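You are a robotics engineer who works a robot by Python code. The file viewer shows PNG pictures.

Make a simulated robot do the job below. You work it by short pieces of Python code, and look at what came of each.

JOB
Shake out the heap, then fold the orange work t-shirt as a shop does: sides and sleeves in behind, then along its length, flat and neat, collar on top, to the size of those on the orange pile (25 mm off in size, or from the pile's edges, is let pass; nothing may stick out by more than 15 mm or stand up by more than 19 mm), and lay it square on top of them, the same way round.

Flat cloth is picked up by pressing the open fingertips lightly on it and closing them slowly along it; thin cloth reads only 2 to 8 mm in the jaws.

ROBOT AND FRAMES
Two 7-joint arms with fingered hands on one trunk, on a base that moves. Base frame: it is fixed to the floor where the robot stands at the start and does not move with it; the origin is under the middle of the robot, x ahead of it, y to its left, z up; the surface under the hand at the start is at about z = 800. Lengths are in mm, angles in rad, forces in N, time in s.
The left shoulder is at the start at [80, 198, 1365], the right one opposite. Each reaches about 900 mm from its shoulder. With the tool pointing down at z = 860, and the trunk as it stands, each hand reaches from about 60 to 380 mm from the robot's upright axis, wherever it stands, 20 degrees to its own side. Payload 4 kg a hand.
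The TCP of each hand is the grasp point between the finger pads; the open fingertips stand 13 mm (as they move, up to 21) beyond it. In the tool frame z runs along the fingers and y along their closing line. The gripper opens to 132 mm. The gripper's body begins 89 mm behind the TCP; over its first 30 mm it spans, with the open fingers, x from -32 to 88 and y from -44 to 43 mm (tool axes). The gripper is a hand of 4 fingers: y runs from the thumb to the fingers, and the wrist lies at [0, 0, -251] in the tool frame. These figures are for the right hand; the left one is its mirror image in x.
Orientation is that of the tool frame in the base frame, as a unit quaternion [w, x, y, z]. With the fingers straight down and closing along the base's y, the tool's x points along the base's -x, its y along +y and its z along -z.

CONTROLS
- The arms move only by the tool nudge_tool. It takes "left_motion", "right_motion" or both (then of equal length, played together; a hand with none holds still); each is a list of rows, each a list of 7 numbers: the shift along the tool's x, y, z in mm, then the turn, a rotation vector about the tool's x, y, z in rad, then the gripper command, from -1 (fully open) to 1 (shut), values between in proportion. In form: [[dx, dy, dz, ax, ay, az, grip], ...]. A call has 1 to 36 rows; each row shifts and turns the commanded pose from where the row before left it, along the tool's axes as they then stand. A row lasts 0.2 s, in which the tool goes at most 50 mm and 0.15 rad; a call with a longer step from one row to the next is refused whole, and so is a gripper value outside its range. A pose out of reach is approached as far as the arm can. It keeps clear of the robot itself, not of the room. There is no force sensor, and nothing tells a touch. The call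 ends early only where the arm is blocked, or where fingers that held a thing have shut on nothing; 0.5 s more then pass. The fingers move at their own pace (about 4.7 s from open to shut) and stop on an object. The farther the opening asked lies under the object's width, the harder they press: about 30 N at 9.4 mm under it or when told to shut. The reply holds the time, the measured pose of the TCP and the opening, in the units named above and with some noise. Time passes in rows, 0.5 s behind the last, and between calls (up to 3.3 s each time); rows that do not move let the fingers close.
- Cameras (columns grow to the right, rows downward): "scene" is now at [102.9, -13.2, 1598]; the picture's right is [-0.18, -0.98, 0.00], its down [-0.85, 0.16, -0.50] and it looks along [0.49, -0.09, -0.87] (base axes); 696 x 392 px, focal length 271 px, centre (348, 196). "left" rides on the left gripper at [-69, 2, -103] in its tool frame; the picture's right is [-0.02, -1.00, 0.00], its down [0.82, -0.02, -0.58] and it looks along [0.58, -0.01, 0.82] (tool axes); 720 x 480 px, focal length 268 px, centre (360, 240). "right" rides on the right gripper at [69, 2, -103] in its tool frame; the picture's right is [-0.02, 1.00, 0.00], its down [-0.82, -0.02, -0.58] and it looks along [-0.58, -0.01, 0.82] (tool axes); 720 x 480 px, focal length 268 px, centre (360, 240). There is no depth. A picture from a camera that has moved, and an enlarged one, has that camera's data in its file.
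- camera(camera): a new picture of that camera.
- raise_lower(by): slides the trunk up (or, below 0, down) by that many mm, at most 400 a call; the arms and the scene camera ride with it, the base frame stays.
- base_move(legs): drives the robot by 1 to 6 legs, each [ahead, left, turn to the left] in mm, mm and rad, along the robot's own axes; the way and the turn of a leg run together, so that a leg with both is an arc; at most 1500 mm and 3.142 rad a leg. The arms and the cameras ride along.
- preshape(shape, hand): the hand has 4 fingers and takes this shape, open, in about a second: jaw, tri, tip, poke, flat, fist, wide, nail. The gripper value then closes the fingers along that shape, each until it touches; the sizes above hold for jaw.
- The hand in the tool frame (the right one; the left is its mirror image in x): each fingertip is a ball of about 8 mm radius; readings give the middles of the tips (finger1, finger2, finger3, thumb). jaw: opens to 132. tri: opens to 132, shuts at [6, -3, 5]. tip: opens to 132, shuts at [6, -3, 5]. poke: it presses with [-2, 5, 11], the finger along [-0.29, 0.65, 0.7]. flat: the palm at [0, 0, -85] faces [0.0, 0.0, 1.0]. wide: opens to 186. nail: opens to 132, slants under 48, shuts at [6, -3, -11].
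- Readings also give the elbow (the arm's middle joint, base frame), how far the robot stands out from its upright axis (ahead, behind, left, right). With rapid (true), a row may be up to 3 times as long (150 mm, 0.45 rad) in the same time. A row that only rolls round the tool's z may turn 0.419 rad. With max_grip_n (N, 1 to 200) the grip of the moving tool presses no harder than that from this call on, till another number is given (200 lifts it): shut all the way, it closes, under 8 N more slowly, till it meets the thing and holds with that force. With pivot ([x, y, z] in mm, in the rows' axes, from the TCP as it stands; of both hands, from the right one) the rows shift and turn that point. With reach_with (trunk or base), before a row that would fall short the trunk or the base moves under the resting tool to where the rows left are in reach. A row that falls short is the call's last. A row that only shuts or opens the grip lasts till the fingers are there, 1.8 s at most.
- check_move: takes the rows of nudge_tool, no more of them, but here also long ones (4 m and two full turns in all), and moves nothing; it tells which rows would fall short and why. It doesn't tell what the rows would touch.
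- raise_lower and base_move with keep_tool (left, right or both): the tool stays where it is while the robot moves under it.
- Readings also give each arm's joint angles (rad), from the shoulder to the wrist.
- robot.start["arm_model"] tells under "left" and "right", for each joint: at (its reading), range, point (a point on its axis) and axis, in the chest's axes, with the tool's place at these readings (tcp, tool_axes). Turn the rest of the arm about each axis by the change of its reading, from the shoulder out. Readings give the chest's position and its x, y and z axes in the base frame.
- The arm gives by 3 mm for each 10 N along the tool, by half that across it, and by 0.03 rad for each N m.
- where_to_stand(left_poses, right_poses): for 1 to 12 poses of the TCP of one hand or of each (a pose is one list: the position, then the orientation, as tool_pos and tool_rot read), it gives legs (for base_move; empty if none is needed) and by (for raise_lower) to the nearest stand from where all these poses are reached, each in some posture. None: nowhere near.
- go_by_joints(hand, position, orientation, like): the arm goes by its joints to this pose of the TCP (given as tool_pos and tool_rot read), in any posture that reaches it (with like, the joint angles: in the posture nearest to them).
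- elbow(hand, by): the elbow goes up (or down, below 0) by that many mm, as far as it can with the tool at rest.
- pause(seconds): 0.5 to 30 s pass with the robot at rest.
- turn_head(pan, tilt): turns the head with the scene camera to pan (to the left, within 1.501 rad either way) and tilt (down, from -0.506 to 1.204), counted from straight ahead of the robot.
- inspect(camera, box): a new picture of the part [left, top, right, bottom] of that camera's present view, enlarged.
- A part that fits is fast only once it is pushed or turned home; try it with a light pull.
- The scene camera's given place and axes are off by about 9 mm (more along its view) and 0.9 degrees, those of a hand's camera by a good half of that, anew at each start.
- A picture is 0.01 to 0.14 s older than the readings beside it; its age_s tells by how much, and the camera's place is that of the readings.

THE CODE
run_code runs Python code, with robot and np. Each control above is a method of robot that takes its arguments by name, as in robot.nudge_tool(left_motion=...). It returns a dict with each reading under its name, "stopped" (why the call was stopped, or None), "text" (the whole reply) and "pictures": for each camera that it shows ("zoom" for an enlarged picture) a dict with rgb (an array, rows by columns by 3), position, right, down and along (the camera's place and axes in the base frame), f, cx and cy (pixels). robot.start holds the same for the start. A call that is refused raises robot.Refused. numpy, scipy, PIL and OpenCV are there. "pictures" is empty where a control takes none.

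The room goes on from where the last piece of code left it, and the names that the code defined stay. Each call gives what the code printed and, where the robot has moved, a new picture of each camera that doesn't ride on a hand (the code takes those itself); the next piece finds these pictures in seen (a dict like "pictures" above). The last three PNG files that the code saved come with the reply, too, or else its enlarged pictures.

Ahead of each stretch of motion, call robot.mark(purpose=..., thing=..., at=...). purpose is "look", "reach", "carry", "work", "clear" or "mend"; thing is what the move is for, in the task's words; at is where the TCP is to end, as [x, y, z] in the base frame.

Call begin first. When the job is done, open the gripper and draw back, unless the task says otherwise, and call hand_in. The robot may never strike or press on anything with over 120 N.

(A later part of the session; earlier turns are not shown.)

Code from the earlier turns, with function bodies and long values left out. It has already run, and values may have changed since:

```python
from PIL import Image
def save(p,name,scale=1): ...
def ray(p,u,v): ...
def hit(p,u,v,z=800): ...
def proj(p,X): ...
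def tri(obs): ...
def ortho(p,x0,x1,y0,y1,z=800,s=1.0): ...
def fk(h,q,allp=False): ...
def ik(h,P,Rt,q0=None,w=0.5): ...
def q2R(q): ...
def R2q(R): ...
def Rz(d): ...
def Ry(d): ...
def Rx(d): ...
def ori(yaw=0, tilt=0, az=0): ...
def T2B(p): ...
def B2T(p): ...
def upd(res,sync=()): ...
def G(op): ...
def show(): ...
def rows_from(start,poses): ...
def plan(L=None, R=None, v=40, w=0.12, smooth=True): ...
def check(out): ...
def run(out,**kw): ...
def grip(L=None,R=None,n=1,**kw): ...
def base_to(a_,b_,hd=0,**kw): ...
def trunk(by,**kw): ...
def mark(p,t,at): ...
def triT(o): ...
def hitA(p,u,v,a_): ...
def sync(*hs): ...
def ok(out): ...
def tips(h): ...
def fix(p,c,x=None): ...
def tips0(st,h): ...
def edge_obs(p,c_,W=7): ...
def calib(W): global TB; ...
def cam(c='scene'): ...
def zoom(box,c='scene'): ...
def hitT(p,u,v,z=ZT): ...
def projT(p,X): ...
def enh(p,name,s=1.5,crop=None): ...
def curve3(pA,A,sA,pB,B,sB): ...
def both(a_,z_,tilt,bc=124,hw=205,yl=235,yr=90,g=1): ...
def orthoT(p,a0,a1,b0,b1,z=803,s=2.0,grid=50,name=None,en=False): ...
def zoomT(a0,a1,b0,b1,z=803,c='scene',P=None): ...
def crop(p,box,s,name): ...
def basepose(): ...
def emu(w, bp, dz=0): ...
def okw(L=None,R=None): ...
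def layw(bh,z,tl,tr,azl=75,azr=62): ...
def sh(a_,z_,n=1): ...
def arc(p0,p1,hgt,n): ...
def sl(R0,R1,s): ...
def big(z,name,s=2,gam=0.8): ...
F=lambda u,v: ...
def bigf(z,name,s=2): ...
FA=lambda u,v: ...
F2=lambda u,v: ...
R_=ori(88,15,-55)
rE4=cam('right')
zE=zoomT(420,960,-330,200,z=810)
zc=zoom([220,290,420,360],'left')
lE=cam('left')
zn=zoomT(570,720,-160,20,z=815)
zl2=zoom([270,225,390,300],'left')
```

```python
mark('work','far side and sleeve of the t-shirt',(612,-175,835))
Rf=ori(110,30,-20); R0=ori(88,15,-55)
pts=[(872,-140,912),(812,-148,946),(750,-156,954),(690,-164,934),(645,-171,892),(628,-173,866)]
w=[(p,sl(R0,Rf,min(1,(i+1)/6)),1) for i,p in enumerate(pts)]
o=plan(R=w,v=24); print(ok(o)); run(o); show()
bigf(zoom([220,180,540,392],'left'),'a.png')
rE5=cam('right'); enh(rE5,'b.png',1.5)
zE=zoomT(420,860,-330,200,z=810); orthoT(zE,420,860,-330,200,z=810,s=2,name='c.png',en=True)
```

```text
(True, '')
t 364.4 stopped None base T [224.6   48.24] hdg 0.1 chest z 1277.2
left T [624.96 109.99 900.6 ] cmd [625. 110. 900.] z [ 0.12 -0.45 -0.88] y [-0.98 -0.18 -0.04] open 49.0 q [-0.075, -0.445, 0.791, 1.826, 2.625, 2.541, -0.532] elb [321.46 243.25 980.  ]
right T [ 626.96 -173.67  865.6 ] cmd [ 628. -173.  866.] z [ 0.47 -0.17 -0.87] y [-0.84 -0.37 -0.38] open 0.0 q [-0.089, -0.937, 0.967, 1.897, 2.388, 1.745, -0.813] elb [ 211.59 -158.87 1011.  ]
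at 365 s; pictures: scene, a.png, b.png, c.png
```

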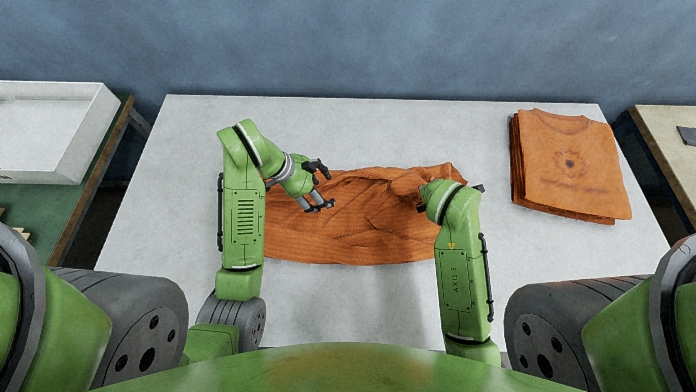

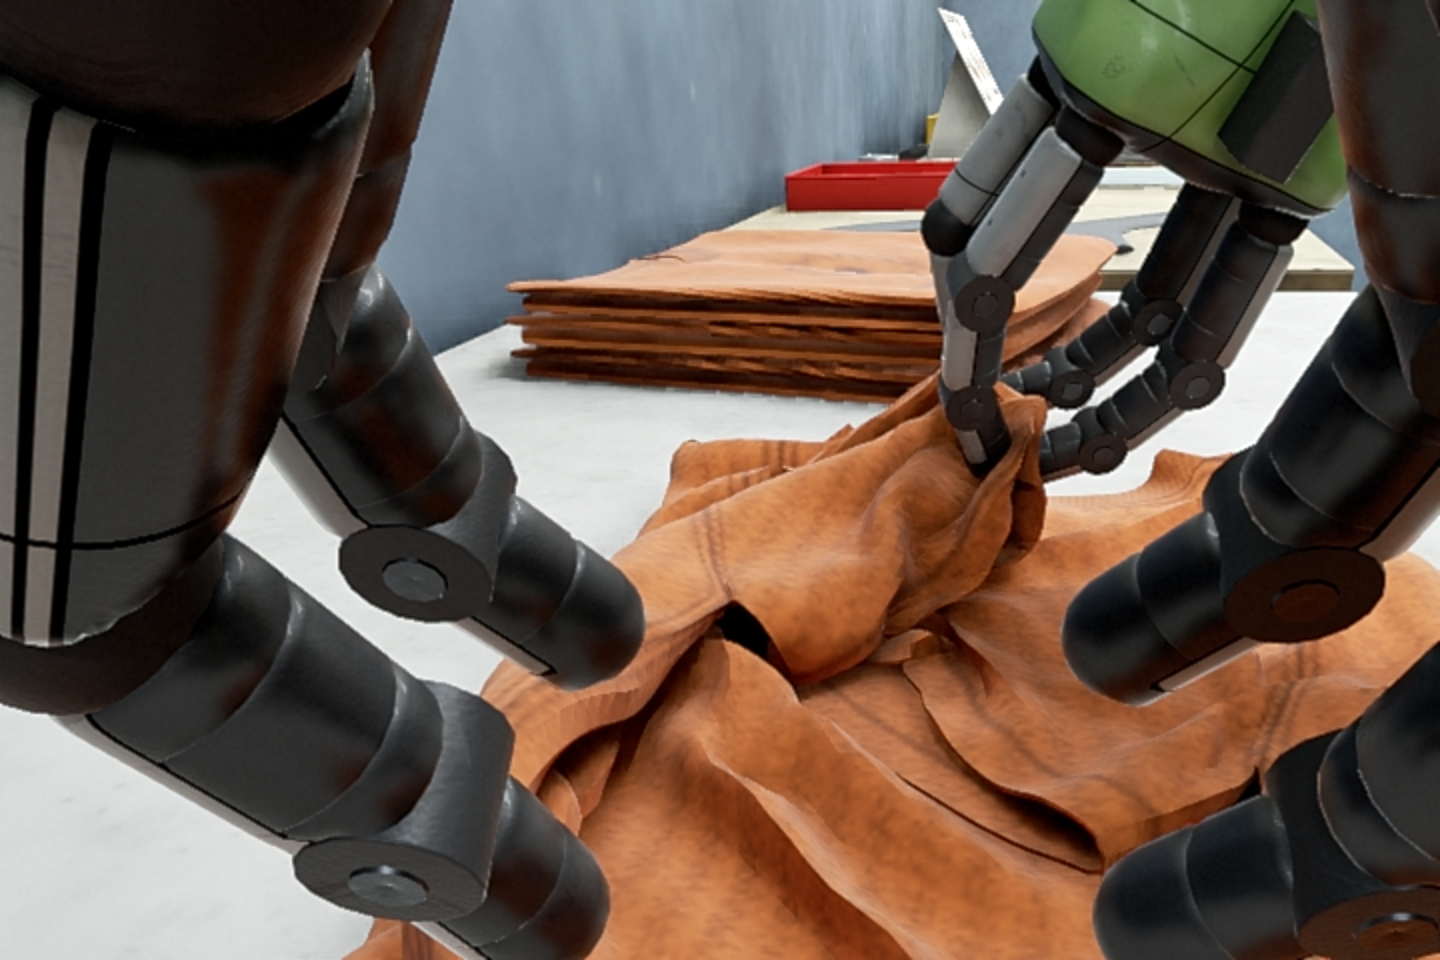

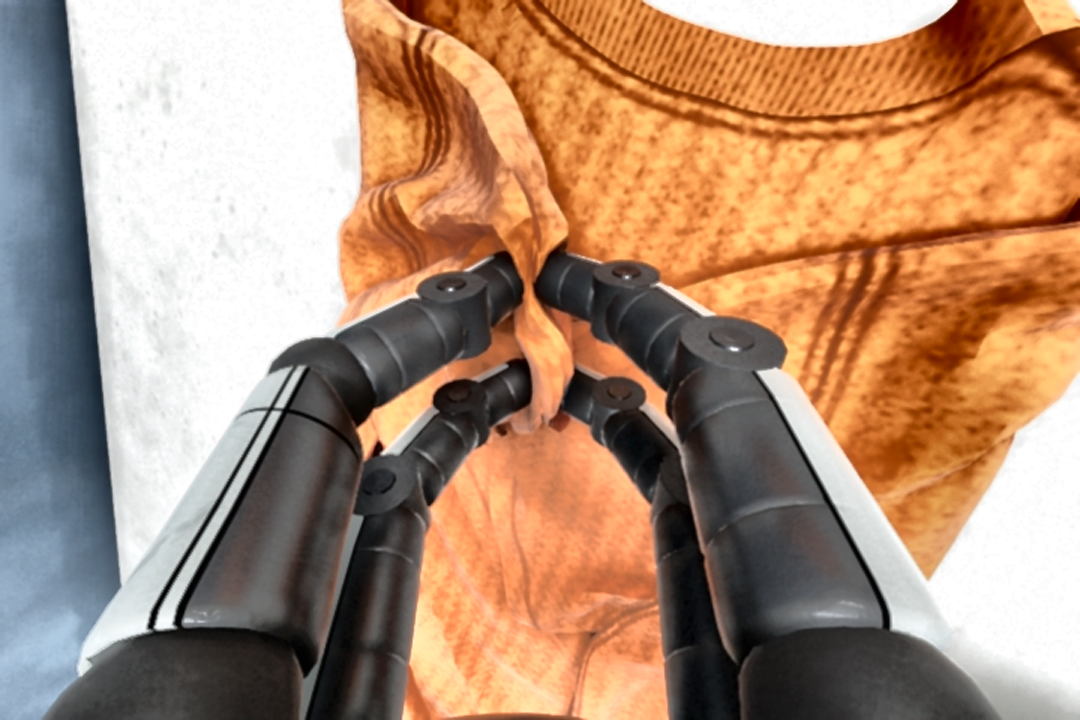

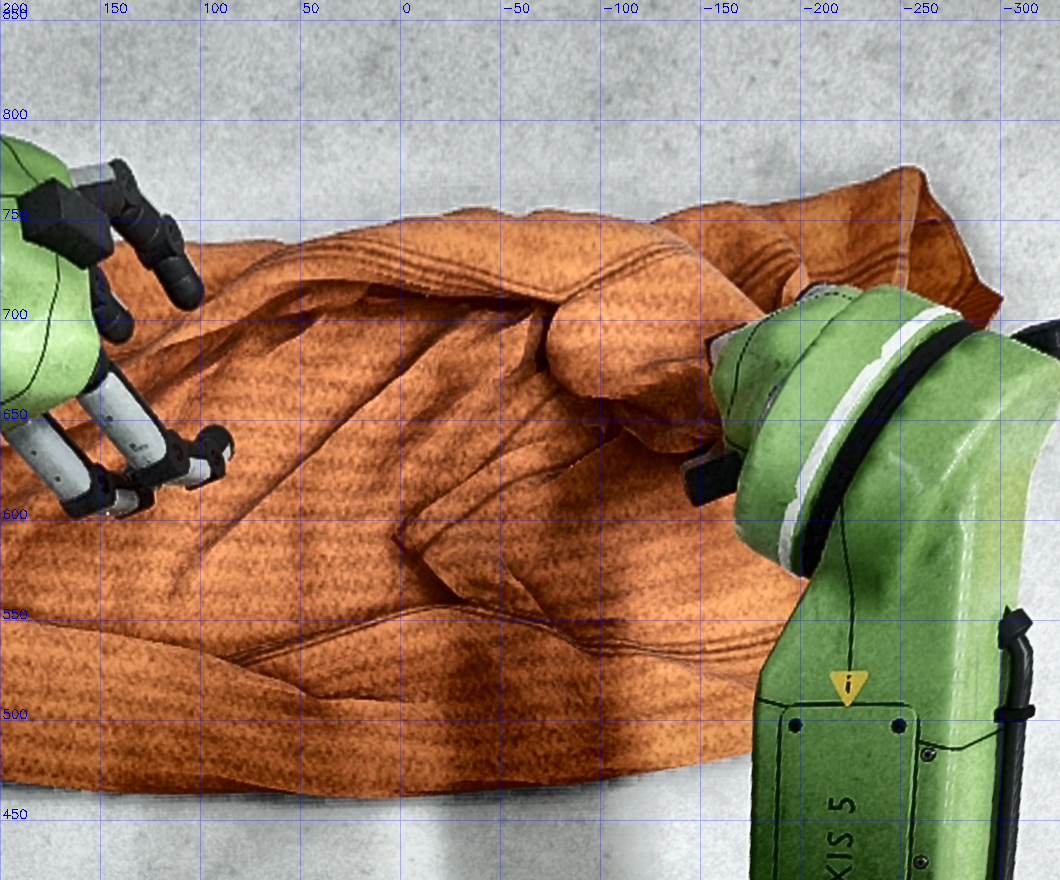

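```python
zn=zoomT(600,790,-190,40,z=830); big(zn,'a.png',2)
zl2=zoom([290,215,420,320],'left'); bigf(zl2,'b.png')
orthoT(zn,600,790,-190,40,z=830,s=5,grid=25,name='c.png',en=True)
```

```text
at 365 s; pictures: a.png, b.png, c.png
```

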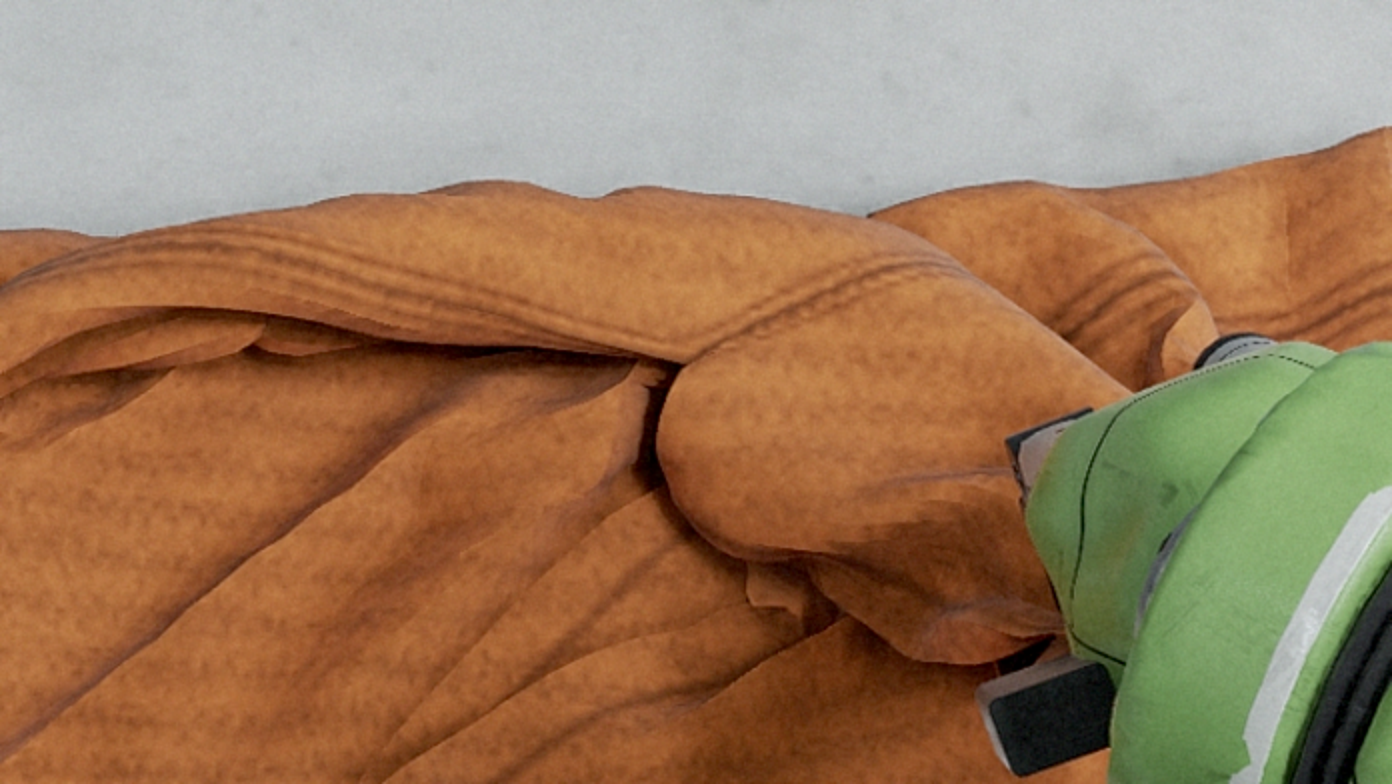

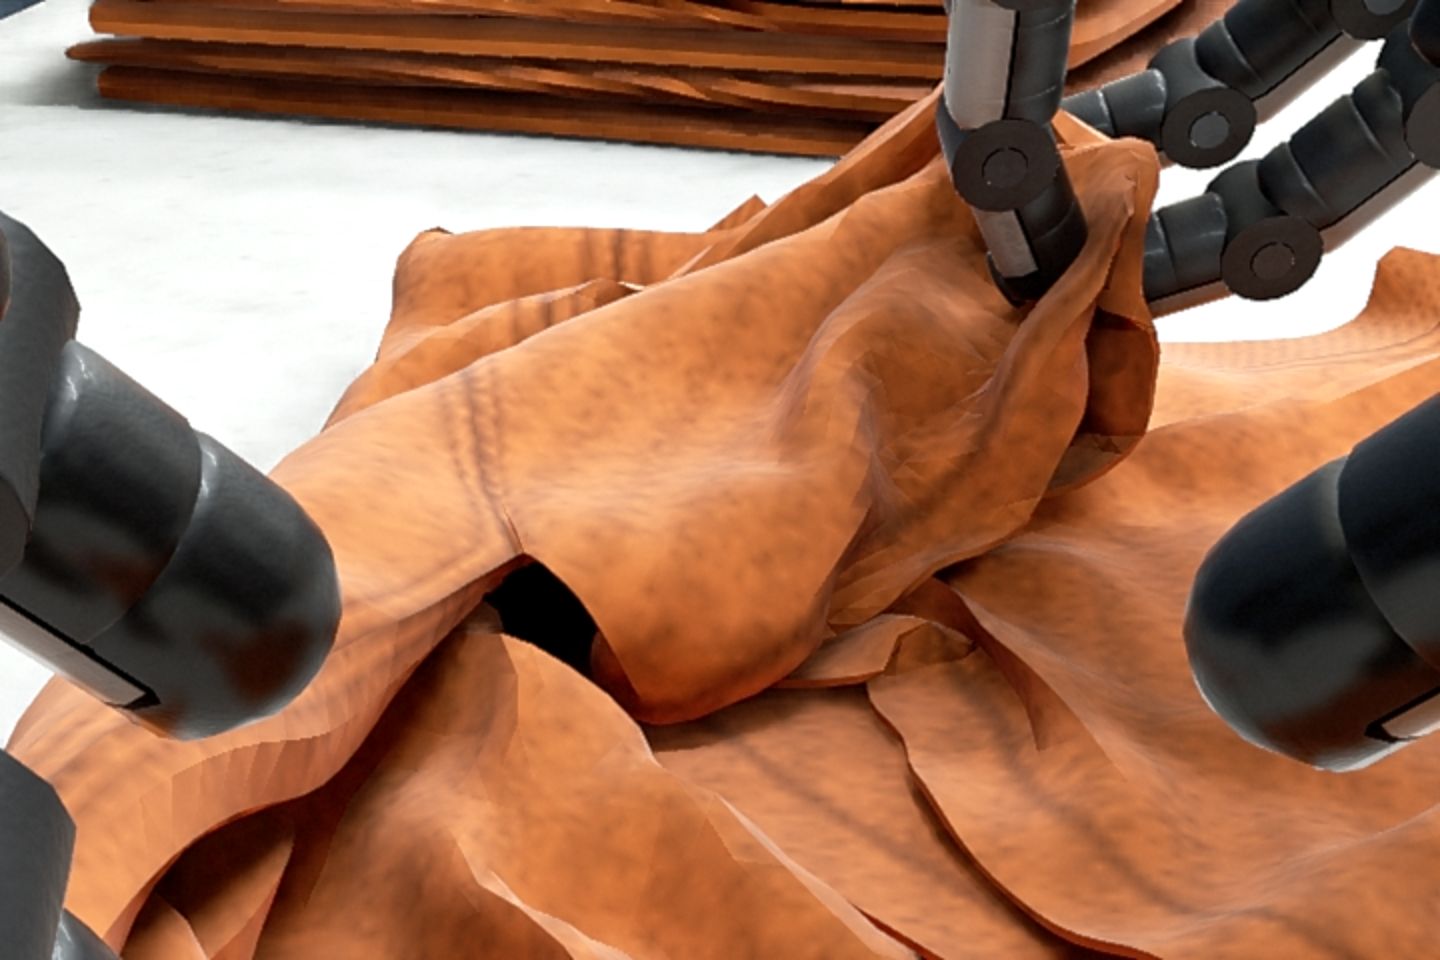

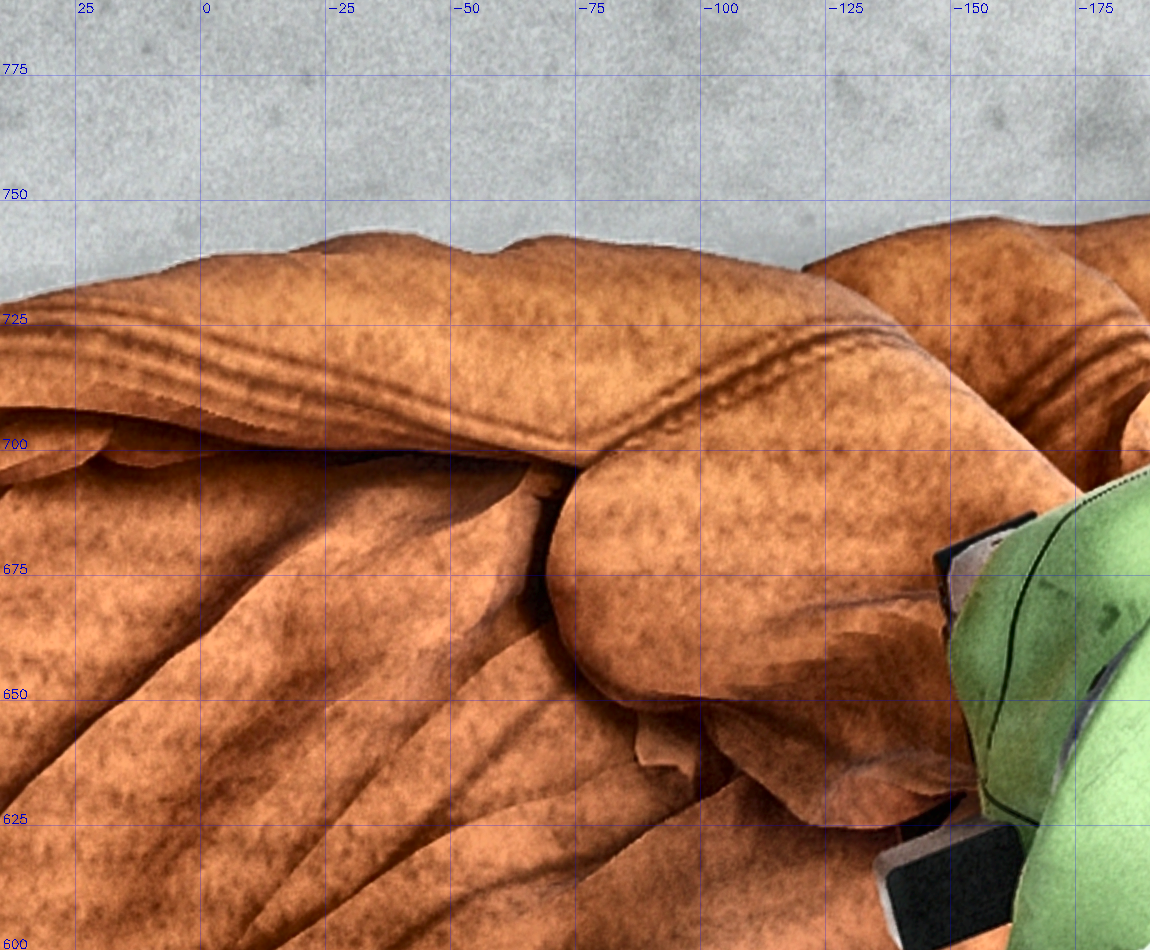

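```python
mark('mend','far sleeve of the t-shirt',(735,-152,968))
w=[((655,-170,915),ori(104,22,-15),1),((695,-162,952),ori(96,12,-10),1),((735,-152,968),ori(90,6,0),1)]
o=plan(R=w,v=24); print(ok(o)); run(o); show()
zl2=zoom([290,240,470,390],'left'); bigf(zl2,'a.png')
zn=zoomT(640,830,-190,40,z=890); big(zn,'b.png',2)
rE6=cam('right'); enh(rE6,'c.png',1.5)
```

```text
(True, '')
t 366.7 stopped None base T [224.6   48.24] hdg 0.1 chest z 1277.1
left T [626.48 109.88 899.7 ] cmd [625. 110. 900.] z [ 0.13 -0.46 -0.88] y [-0.98 -0.19 -0.04] open 49.0 q [-0.077, -0.447, 0.789, 1.829, 2.625, 2.539, -0.531] elb [320.61 242.95 980.  ]
right T [ 734.92 -153.04  966.7 ] cmd [ 735. -152.  968.] z [ 0.1  0.  -1. ] y [-1.  -0.  -0.1] open 0.0 q [0.014, -0.3, 1.529, 0.873, 2.021, 2.67, -1.131] elb [ 426.22 -151.33 1095.  ]
at 368 s; pictures: scene, a.png, b.png, c.png
```

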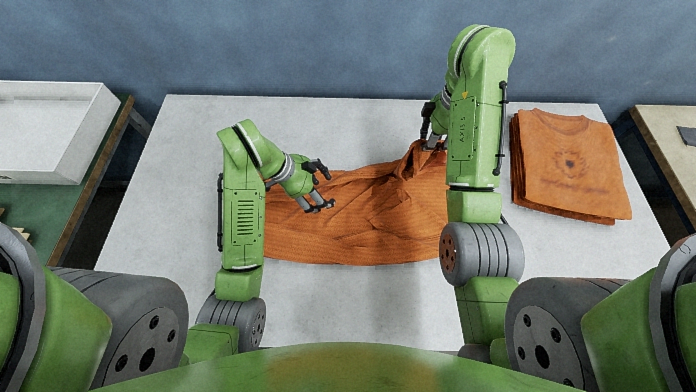

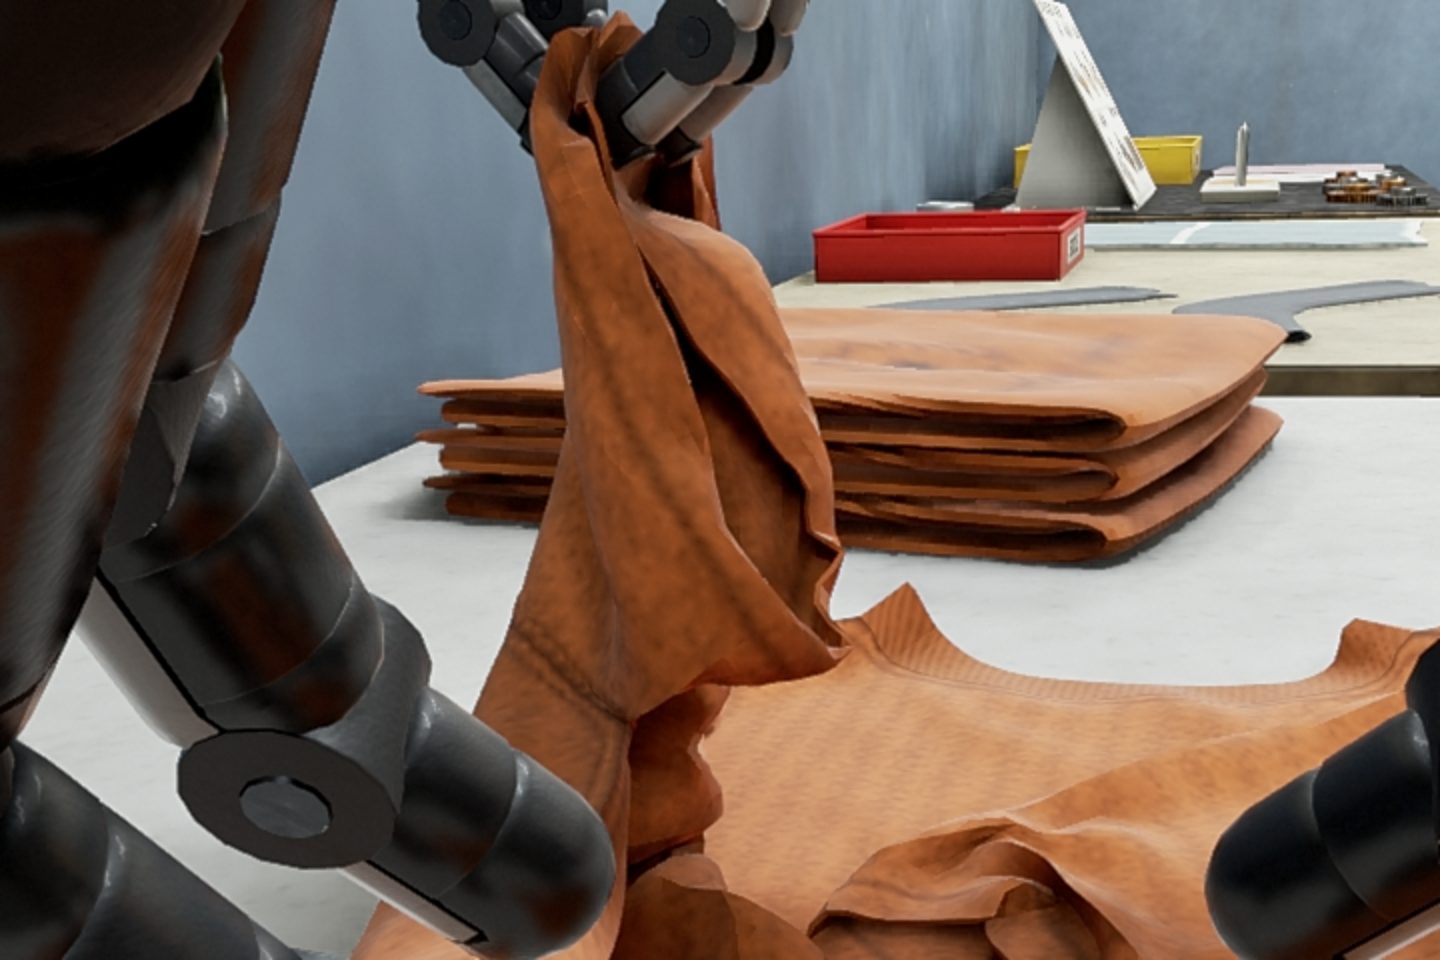

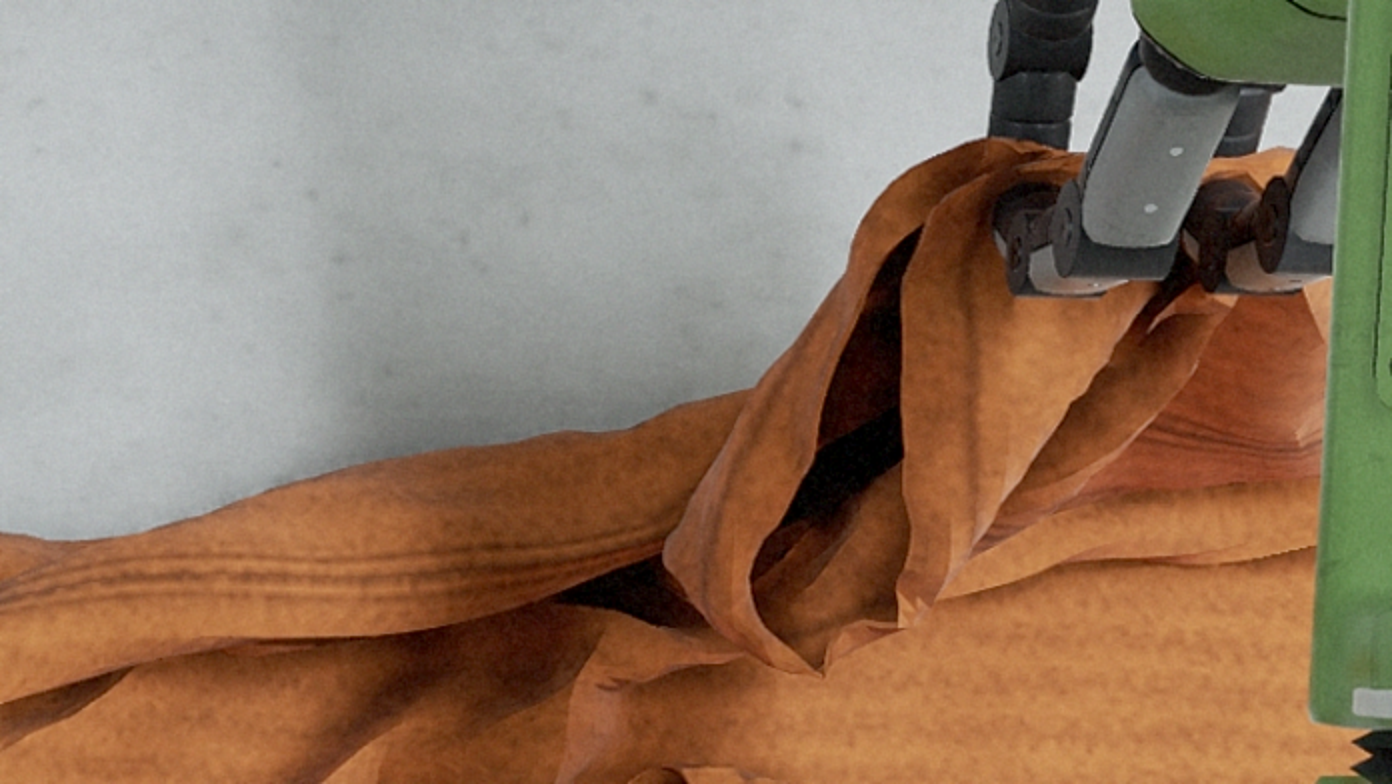

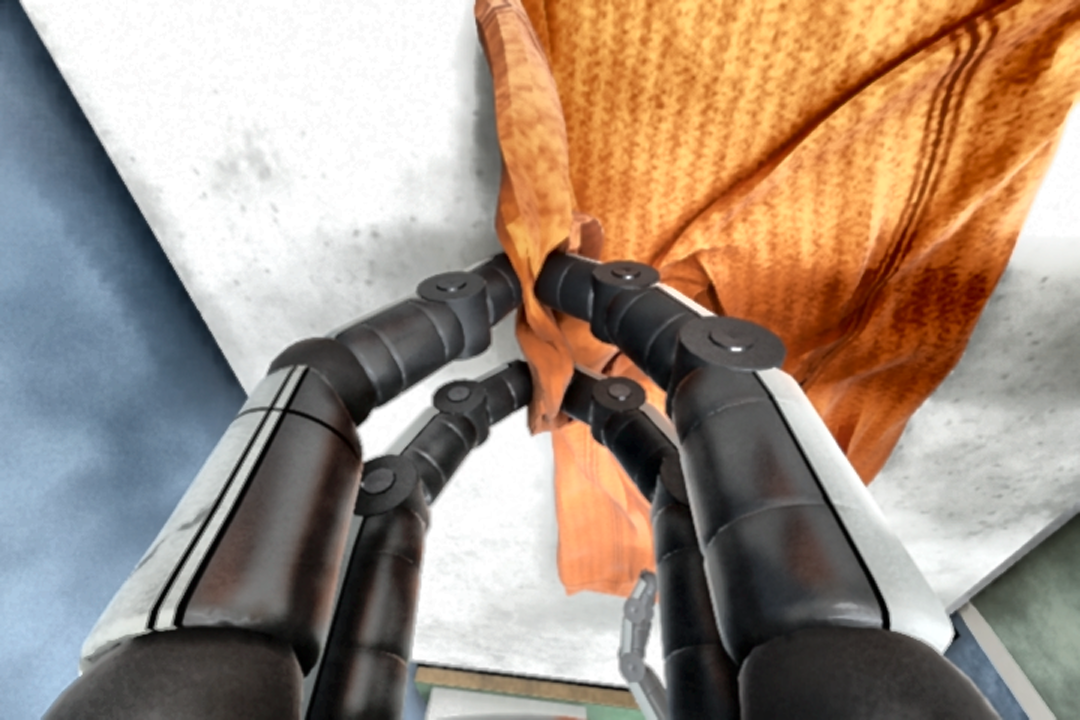

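```python
F3=lambda u,v:(zl2,719.5-u/2,479.5-v/2)
for nm,u0,u1 in [('tip',(848,652),(822,675)),('back kink',(838,545),(905,625)),('front edge low',(725,520),(752,570)),('front edge mid',(690,380),(820,430)),('armpit',(632,720),(668,552)),('elbow',(625,650),(665,560))]:
    print(nm,triT([F3(*u0),(zn,u1[0]/2,u1[1]/2)]))
orthoT(zn,640,830,-190,40,z=890,s=5,grid=25,name='a.png',en=True)
```

```text
tip (array([ 679.33, -109.69,  860.51]), array([0.6, 0.6]))
back kink (array([ 682.94, -123.55,  878.5 ]), array([1.6, 1.6]))
front edge low (array([693.33, -89.54, 889.53]), array([5.4, 5.4]))
front edge mid (array([705.81, -99.78, 915.34]), array([0.7, 0.7]))
armpit (array([714.8 , -79.63, 854.  ]), array([2.2, 2.2]))
elbow (array([709.55, -75.78, 867.53]), array([6.4, 6.4]))
at 368 s; pictures: a.png
```

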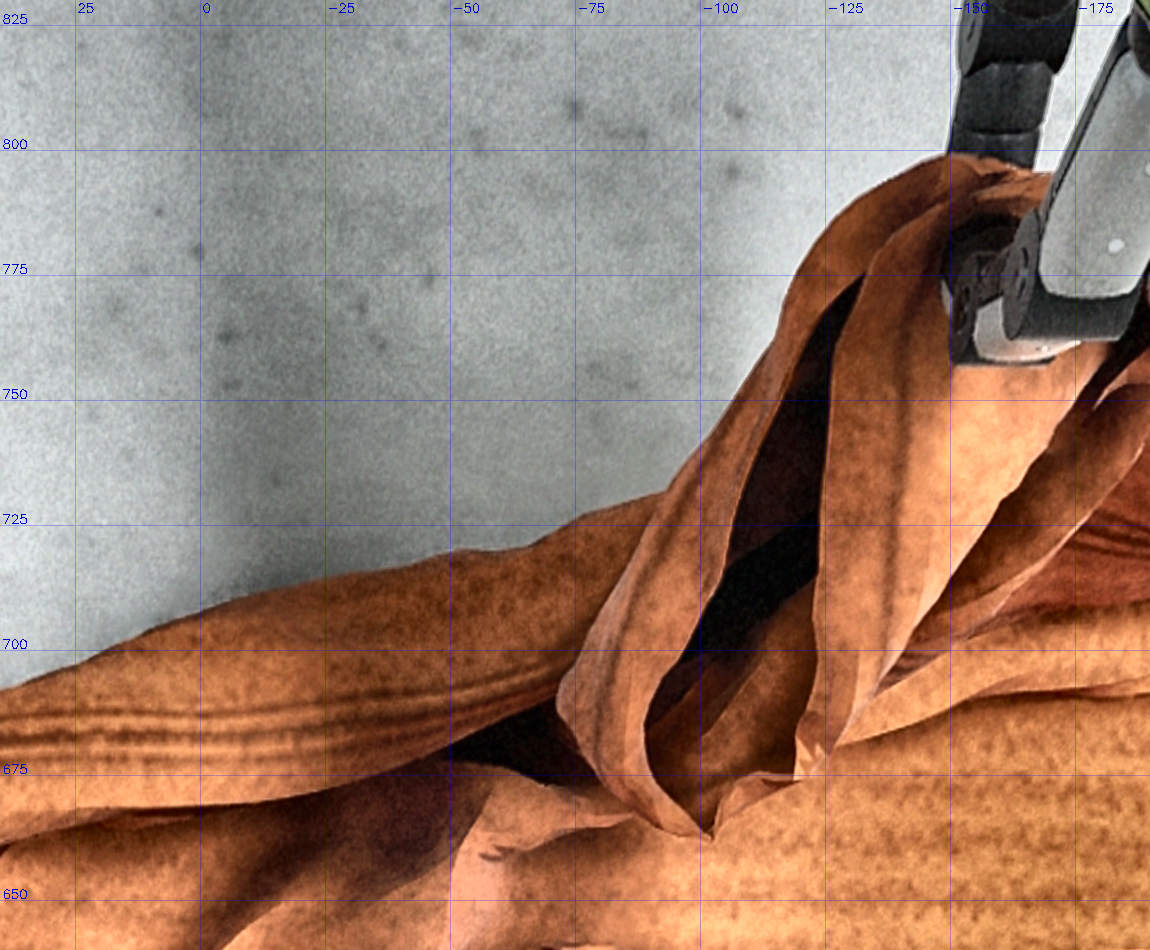

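```python
U0=np.array([686,-107,866.])
def pairpose(C,R_,low=True):
    x=R_[:,0]*(1 if (R_[2,0]<0)==low else -1)
    return C-5*R_[:,2]-18*x
for yw,tl,az in [(190,35,-20),(175,35,-30),(160,35,-35),(150,30,-50),(10,35,-20),(10,35,-45),(-20,35,-45)]:
    R_=ori(yw,tl,az); P=pairpose(U0,R_,low=False)
    Rf=ori(yw-115 if yw>90 else -25,35,-40); Pf=pairpose(np.array([628,-42,826.]),Rf,low=False)
    wl=[(P-R_[:,2]*50+[-20,60,20],R_,G(50)),(P-R_[:,2]*45,R_,G(50)),(P,R_,G(50))]
    r1=ok(plan(L=wl))
    wl2=[w+(6,) for w in wl]+[((P+Pf)/2+[0,0,25],sl(R_,Rf,.5),1,9),(Pf,Rf,1,9)]
    wr=[(None,None,1,6)]*3+[((672,-160,925),ori(100,18,-10),1,9),((603,-160,838),ori(110,30,-20),1,9)]
    print(yw,tl,az,np.round(P),r1,ok(plan(L=wl2,R=wr)))
```

```text
190 35 -20 [ 668. -110.  861.] (True, '') (True, '')
175 35 -30 [ 668. -105.  861.] (True, '') (True, '')
160 35 -35 [ 669. -101.  860.] (True, '') (True, '')
150 30 -50 [670. -98. 862.] (True, '') (True, '')
10 35 -20 [ 668. -110.  861.] (True, '') (True, '')
10 35 -45 [ 668. -109.  864.] (True, '') (True, '')
-20 35 -45 [ 669. -101.  861.] (True, '') (True, '')
at 374 s; pictures: scene
```

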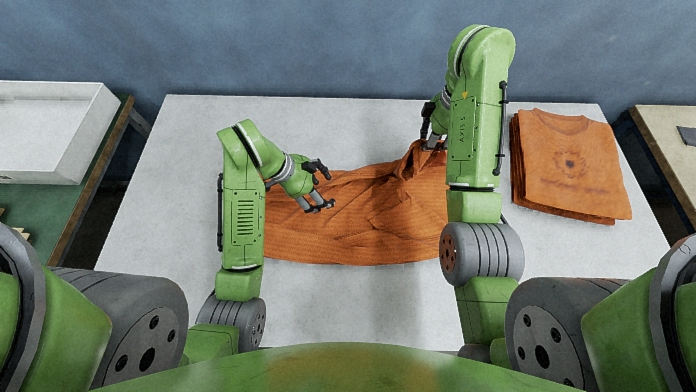

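```python
RU=ori(172,35,-25); U0=np.array([691,-102,866.]); sx=-1 if RU[2,0]<0 else 1   # sign of tool x for the upper pair
PU=U0-5*RU[:,2]-18*sx*RU[:,0]; print(PU,sx)
mark('reach','underarm corner of the far sleeve',PU)
o=plan(L=[((620,10,915),ori(140,30,-45),G(54)),(PU-RU[:,2]*50+[-5,8,0],RU,G(54)),(PU-RU[:,2]*26,RU,G(54))],v=30,w=0.13); print(ok(o)); run(o); show()
lF0=cam('left'); Image.fromarray(np.asarray(lF0['rgb']).astype('uint8')[::-1,::-1]).resize((1080,720),Image.BICUBIC).save('a.png')
zf=zoom([250,160,470,330],'left'); bigf(zf,'b.png')
for q in [(679,-110,860),(683,-123,878),(693,-90,885),U0]: print(q,(np.array([719.5,479.5])-projT(zf,np.array(q,float)))*2)
```

```text
[673.4  -99.6  860.22] 1
(True, '')
t 377.4 stopped None base T [224.6   48.24] hdg 0.1 chest z 1277.1
left T [660.54 -93.94 882.8 ] cmd [659.88 -93.3  881.52] z [ 0.52 -0.25 -0.82] y [-0.19 -0.97  0.17] open 52.8 q [-0.892, -0.058, 0.37, 1.806, 2.29, 1.883, 1.648] elb [351.58 184.94 961.  ]
right T [ 734.9  -153.89  966.5 ] cmd [ 735. -152.  968.] z [ 0.1   0.   -0.99] y [-0.99 -0.   -0.1 ] open 0.0 q [0.014, -0.298, 1.524, 0.88, 2.025, 2.667, -1.129] elb [ 426.22 -151.33 1094.  ]
(679, -110, 860) [862.46 704.43]
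(683, -123, 878) [1007.37  548.2 ]
(693, -90, 885) [702.52 415.41]
[ 691. -102.  866.] [779.03 595.84]
at 378 s; pictures: scene, a.png, b.png
```

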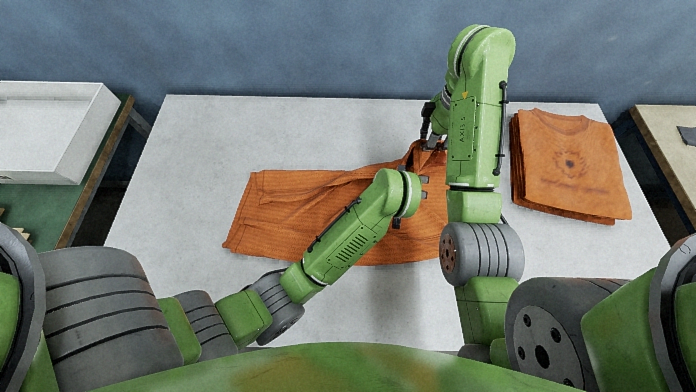

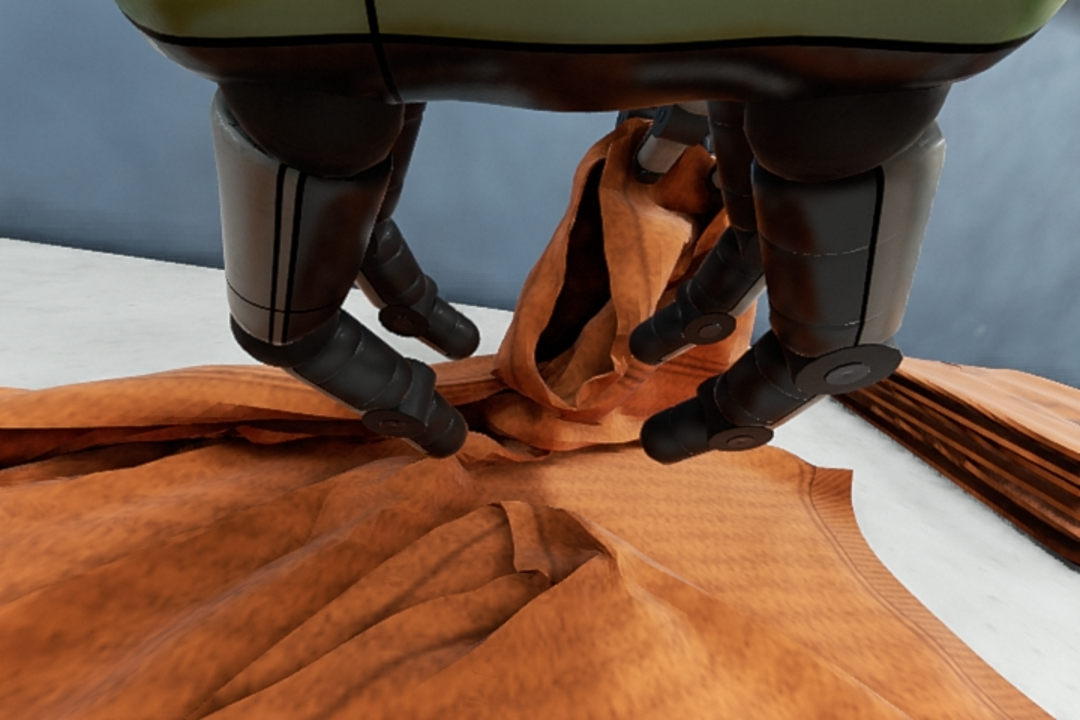

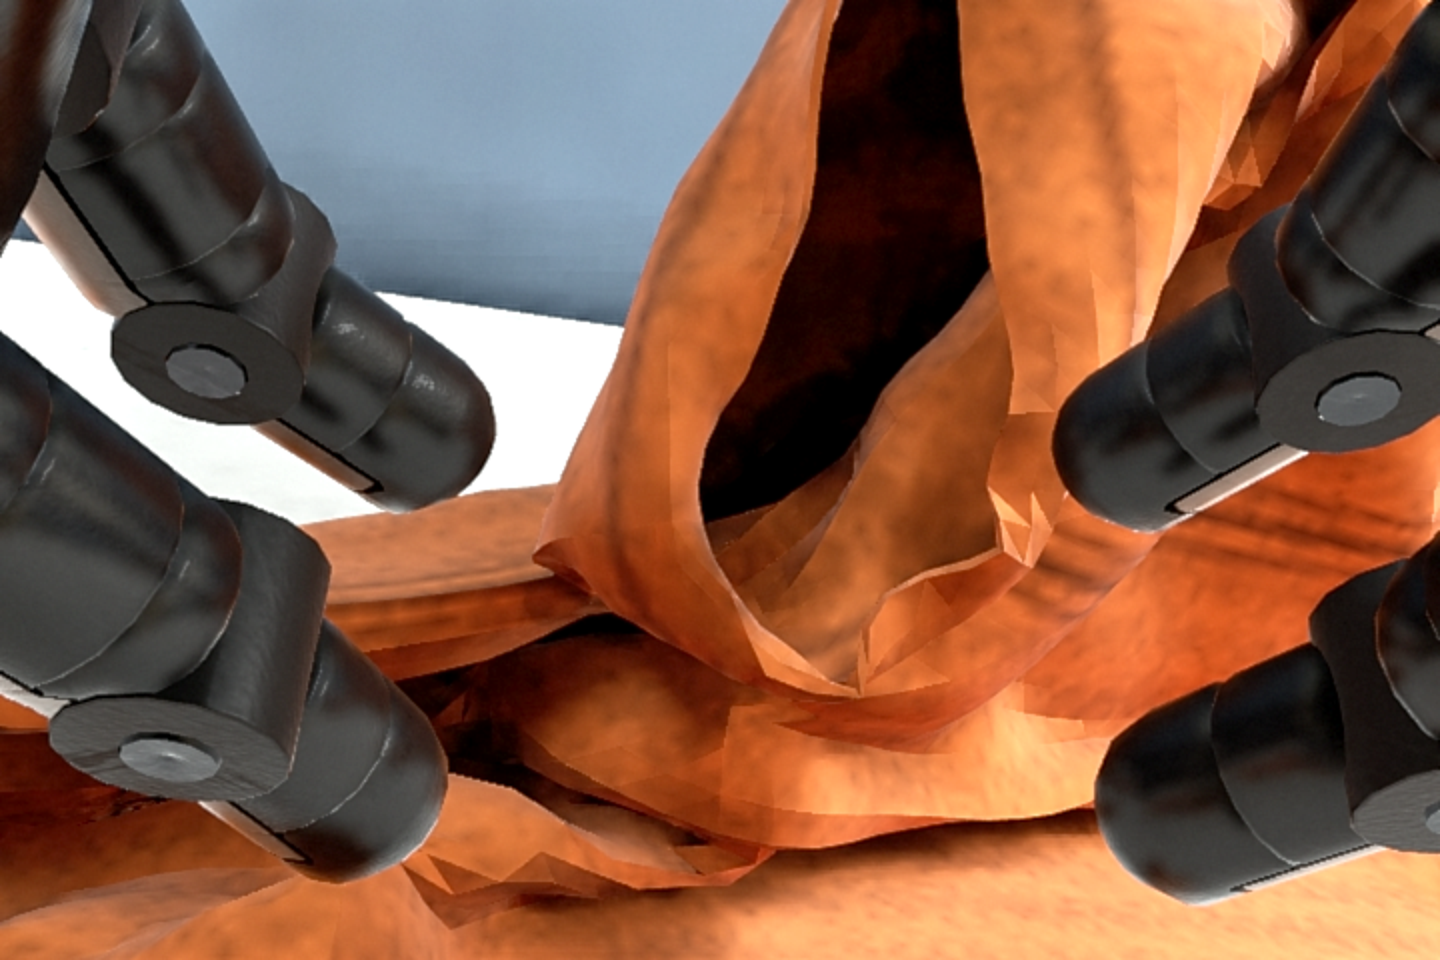

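```python
PU2=PU+[-3,-2,0]
run(plan(L=[(PU2,RU,G(54))],v=13)); grip(L=1,n=2)
lF1=cam('left'); bigf(zoom([250,160,470,330],'left'),'a.png')
mark('work','far side and sleeve of the t-shirt',(606,-165,838))
def Lp(C,R_): return np.array(C,float)-5*R_[:,2]-18*sx*R_[:,0]
R1=ori(130,33,-38); R2=ori(95,32,-45)
wl=[(Lp((680,-78,880),R1),R1,1,6),(Lp((652,-56,876),R2),R2,1,6)]
wr=[((712,-158,958),ori(94,10,-5),1,6),((668,-165,928),ori(100,18,-10),1,6)]
o=plan(L=wl,R=wr); r_=ok(o); print(r_)
if r_[0]: run(o)
show()
lF2=cam('left'); Image.fromarray(np.asarray(lF2['rgb']).astype('uint8')[::-1,::-1]).resize((1080,720),Image.BICUBIC).save('b.png')
zE=zoomT(420,860,-330,200,z=810); orthoT(zE,420,860,-330,200,z=810,s=2,name='c.png',en=True)
```

```text
(True, '')
t 388.5 stopped None base T [224.6   48.24] hdg 0.1 chest z 1277.2
left T [650.94 -37.64 874.5 ] cmd [650.04 -37.68 872.93] z [ 0.38 -0.38 -0.85] y [-0.93 -0.16 -0.34] open 0.0 q [-0.646, -0.244, 0.482, 1.88, 2.611, 1.892, 0.141] elb [330.4  224.13 960.  ]
right T [ 666.97 -165.67  927.6 ] cmd [ 668. -165.  928.] z [ 0.3  -0.06 -0.95] y [-0.94 -0.18 -0.29] open 0.0 q [0.007, -0.745, 1.321, 1.566, 2.232, 2.314, -1.049] elb [ 313.61 -150.59 1033.  ]
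at 389 s; pictures: scene, a.png, b.png, c.png
```

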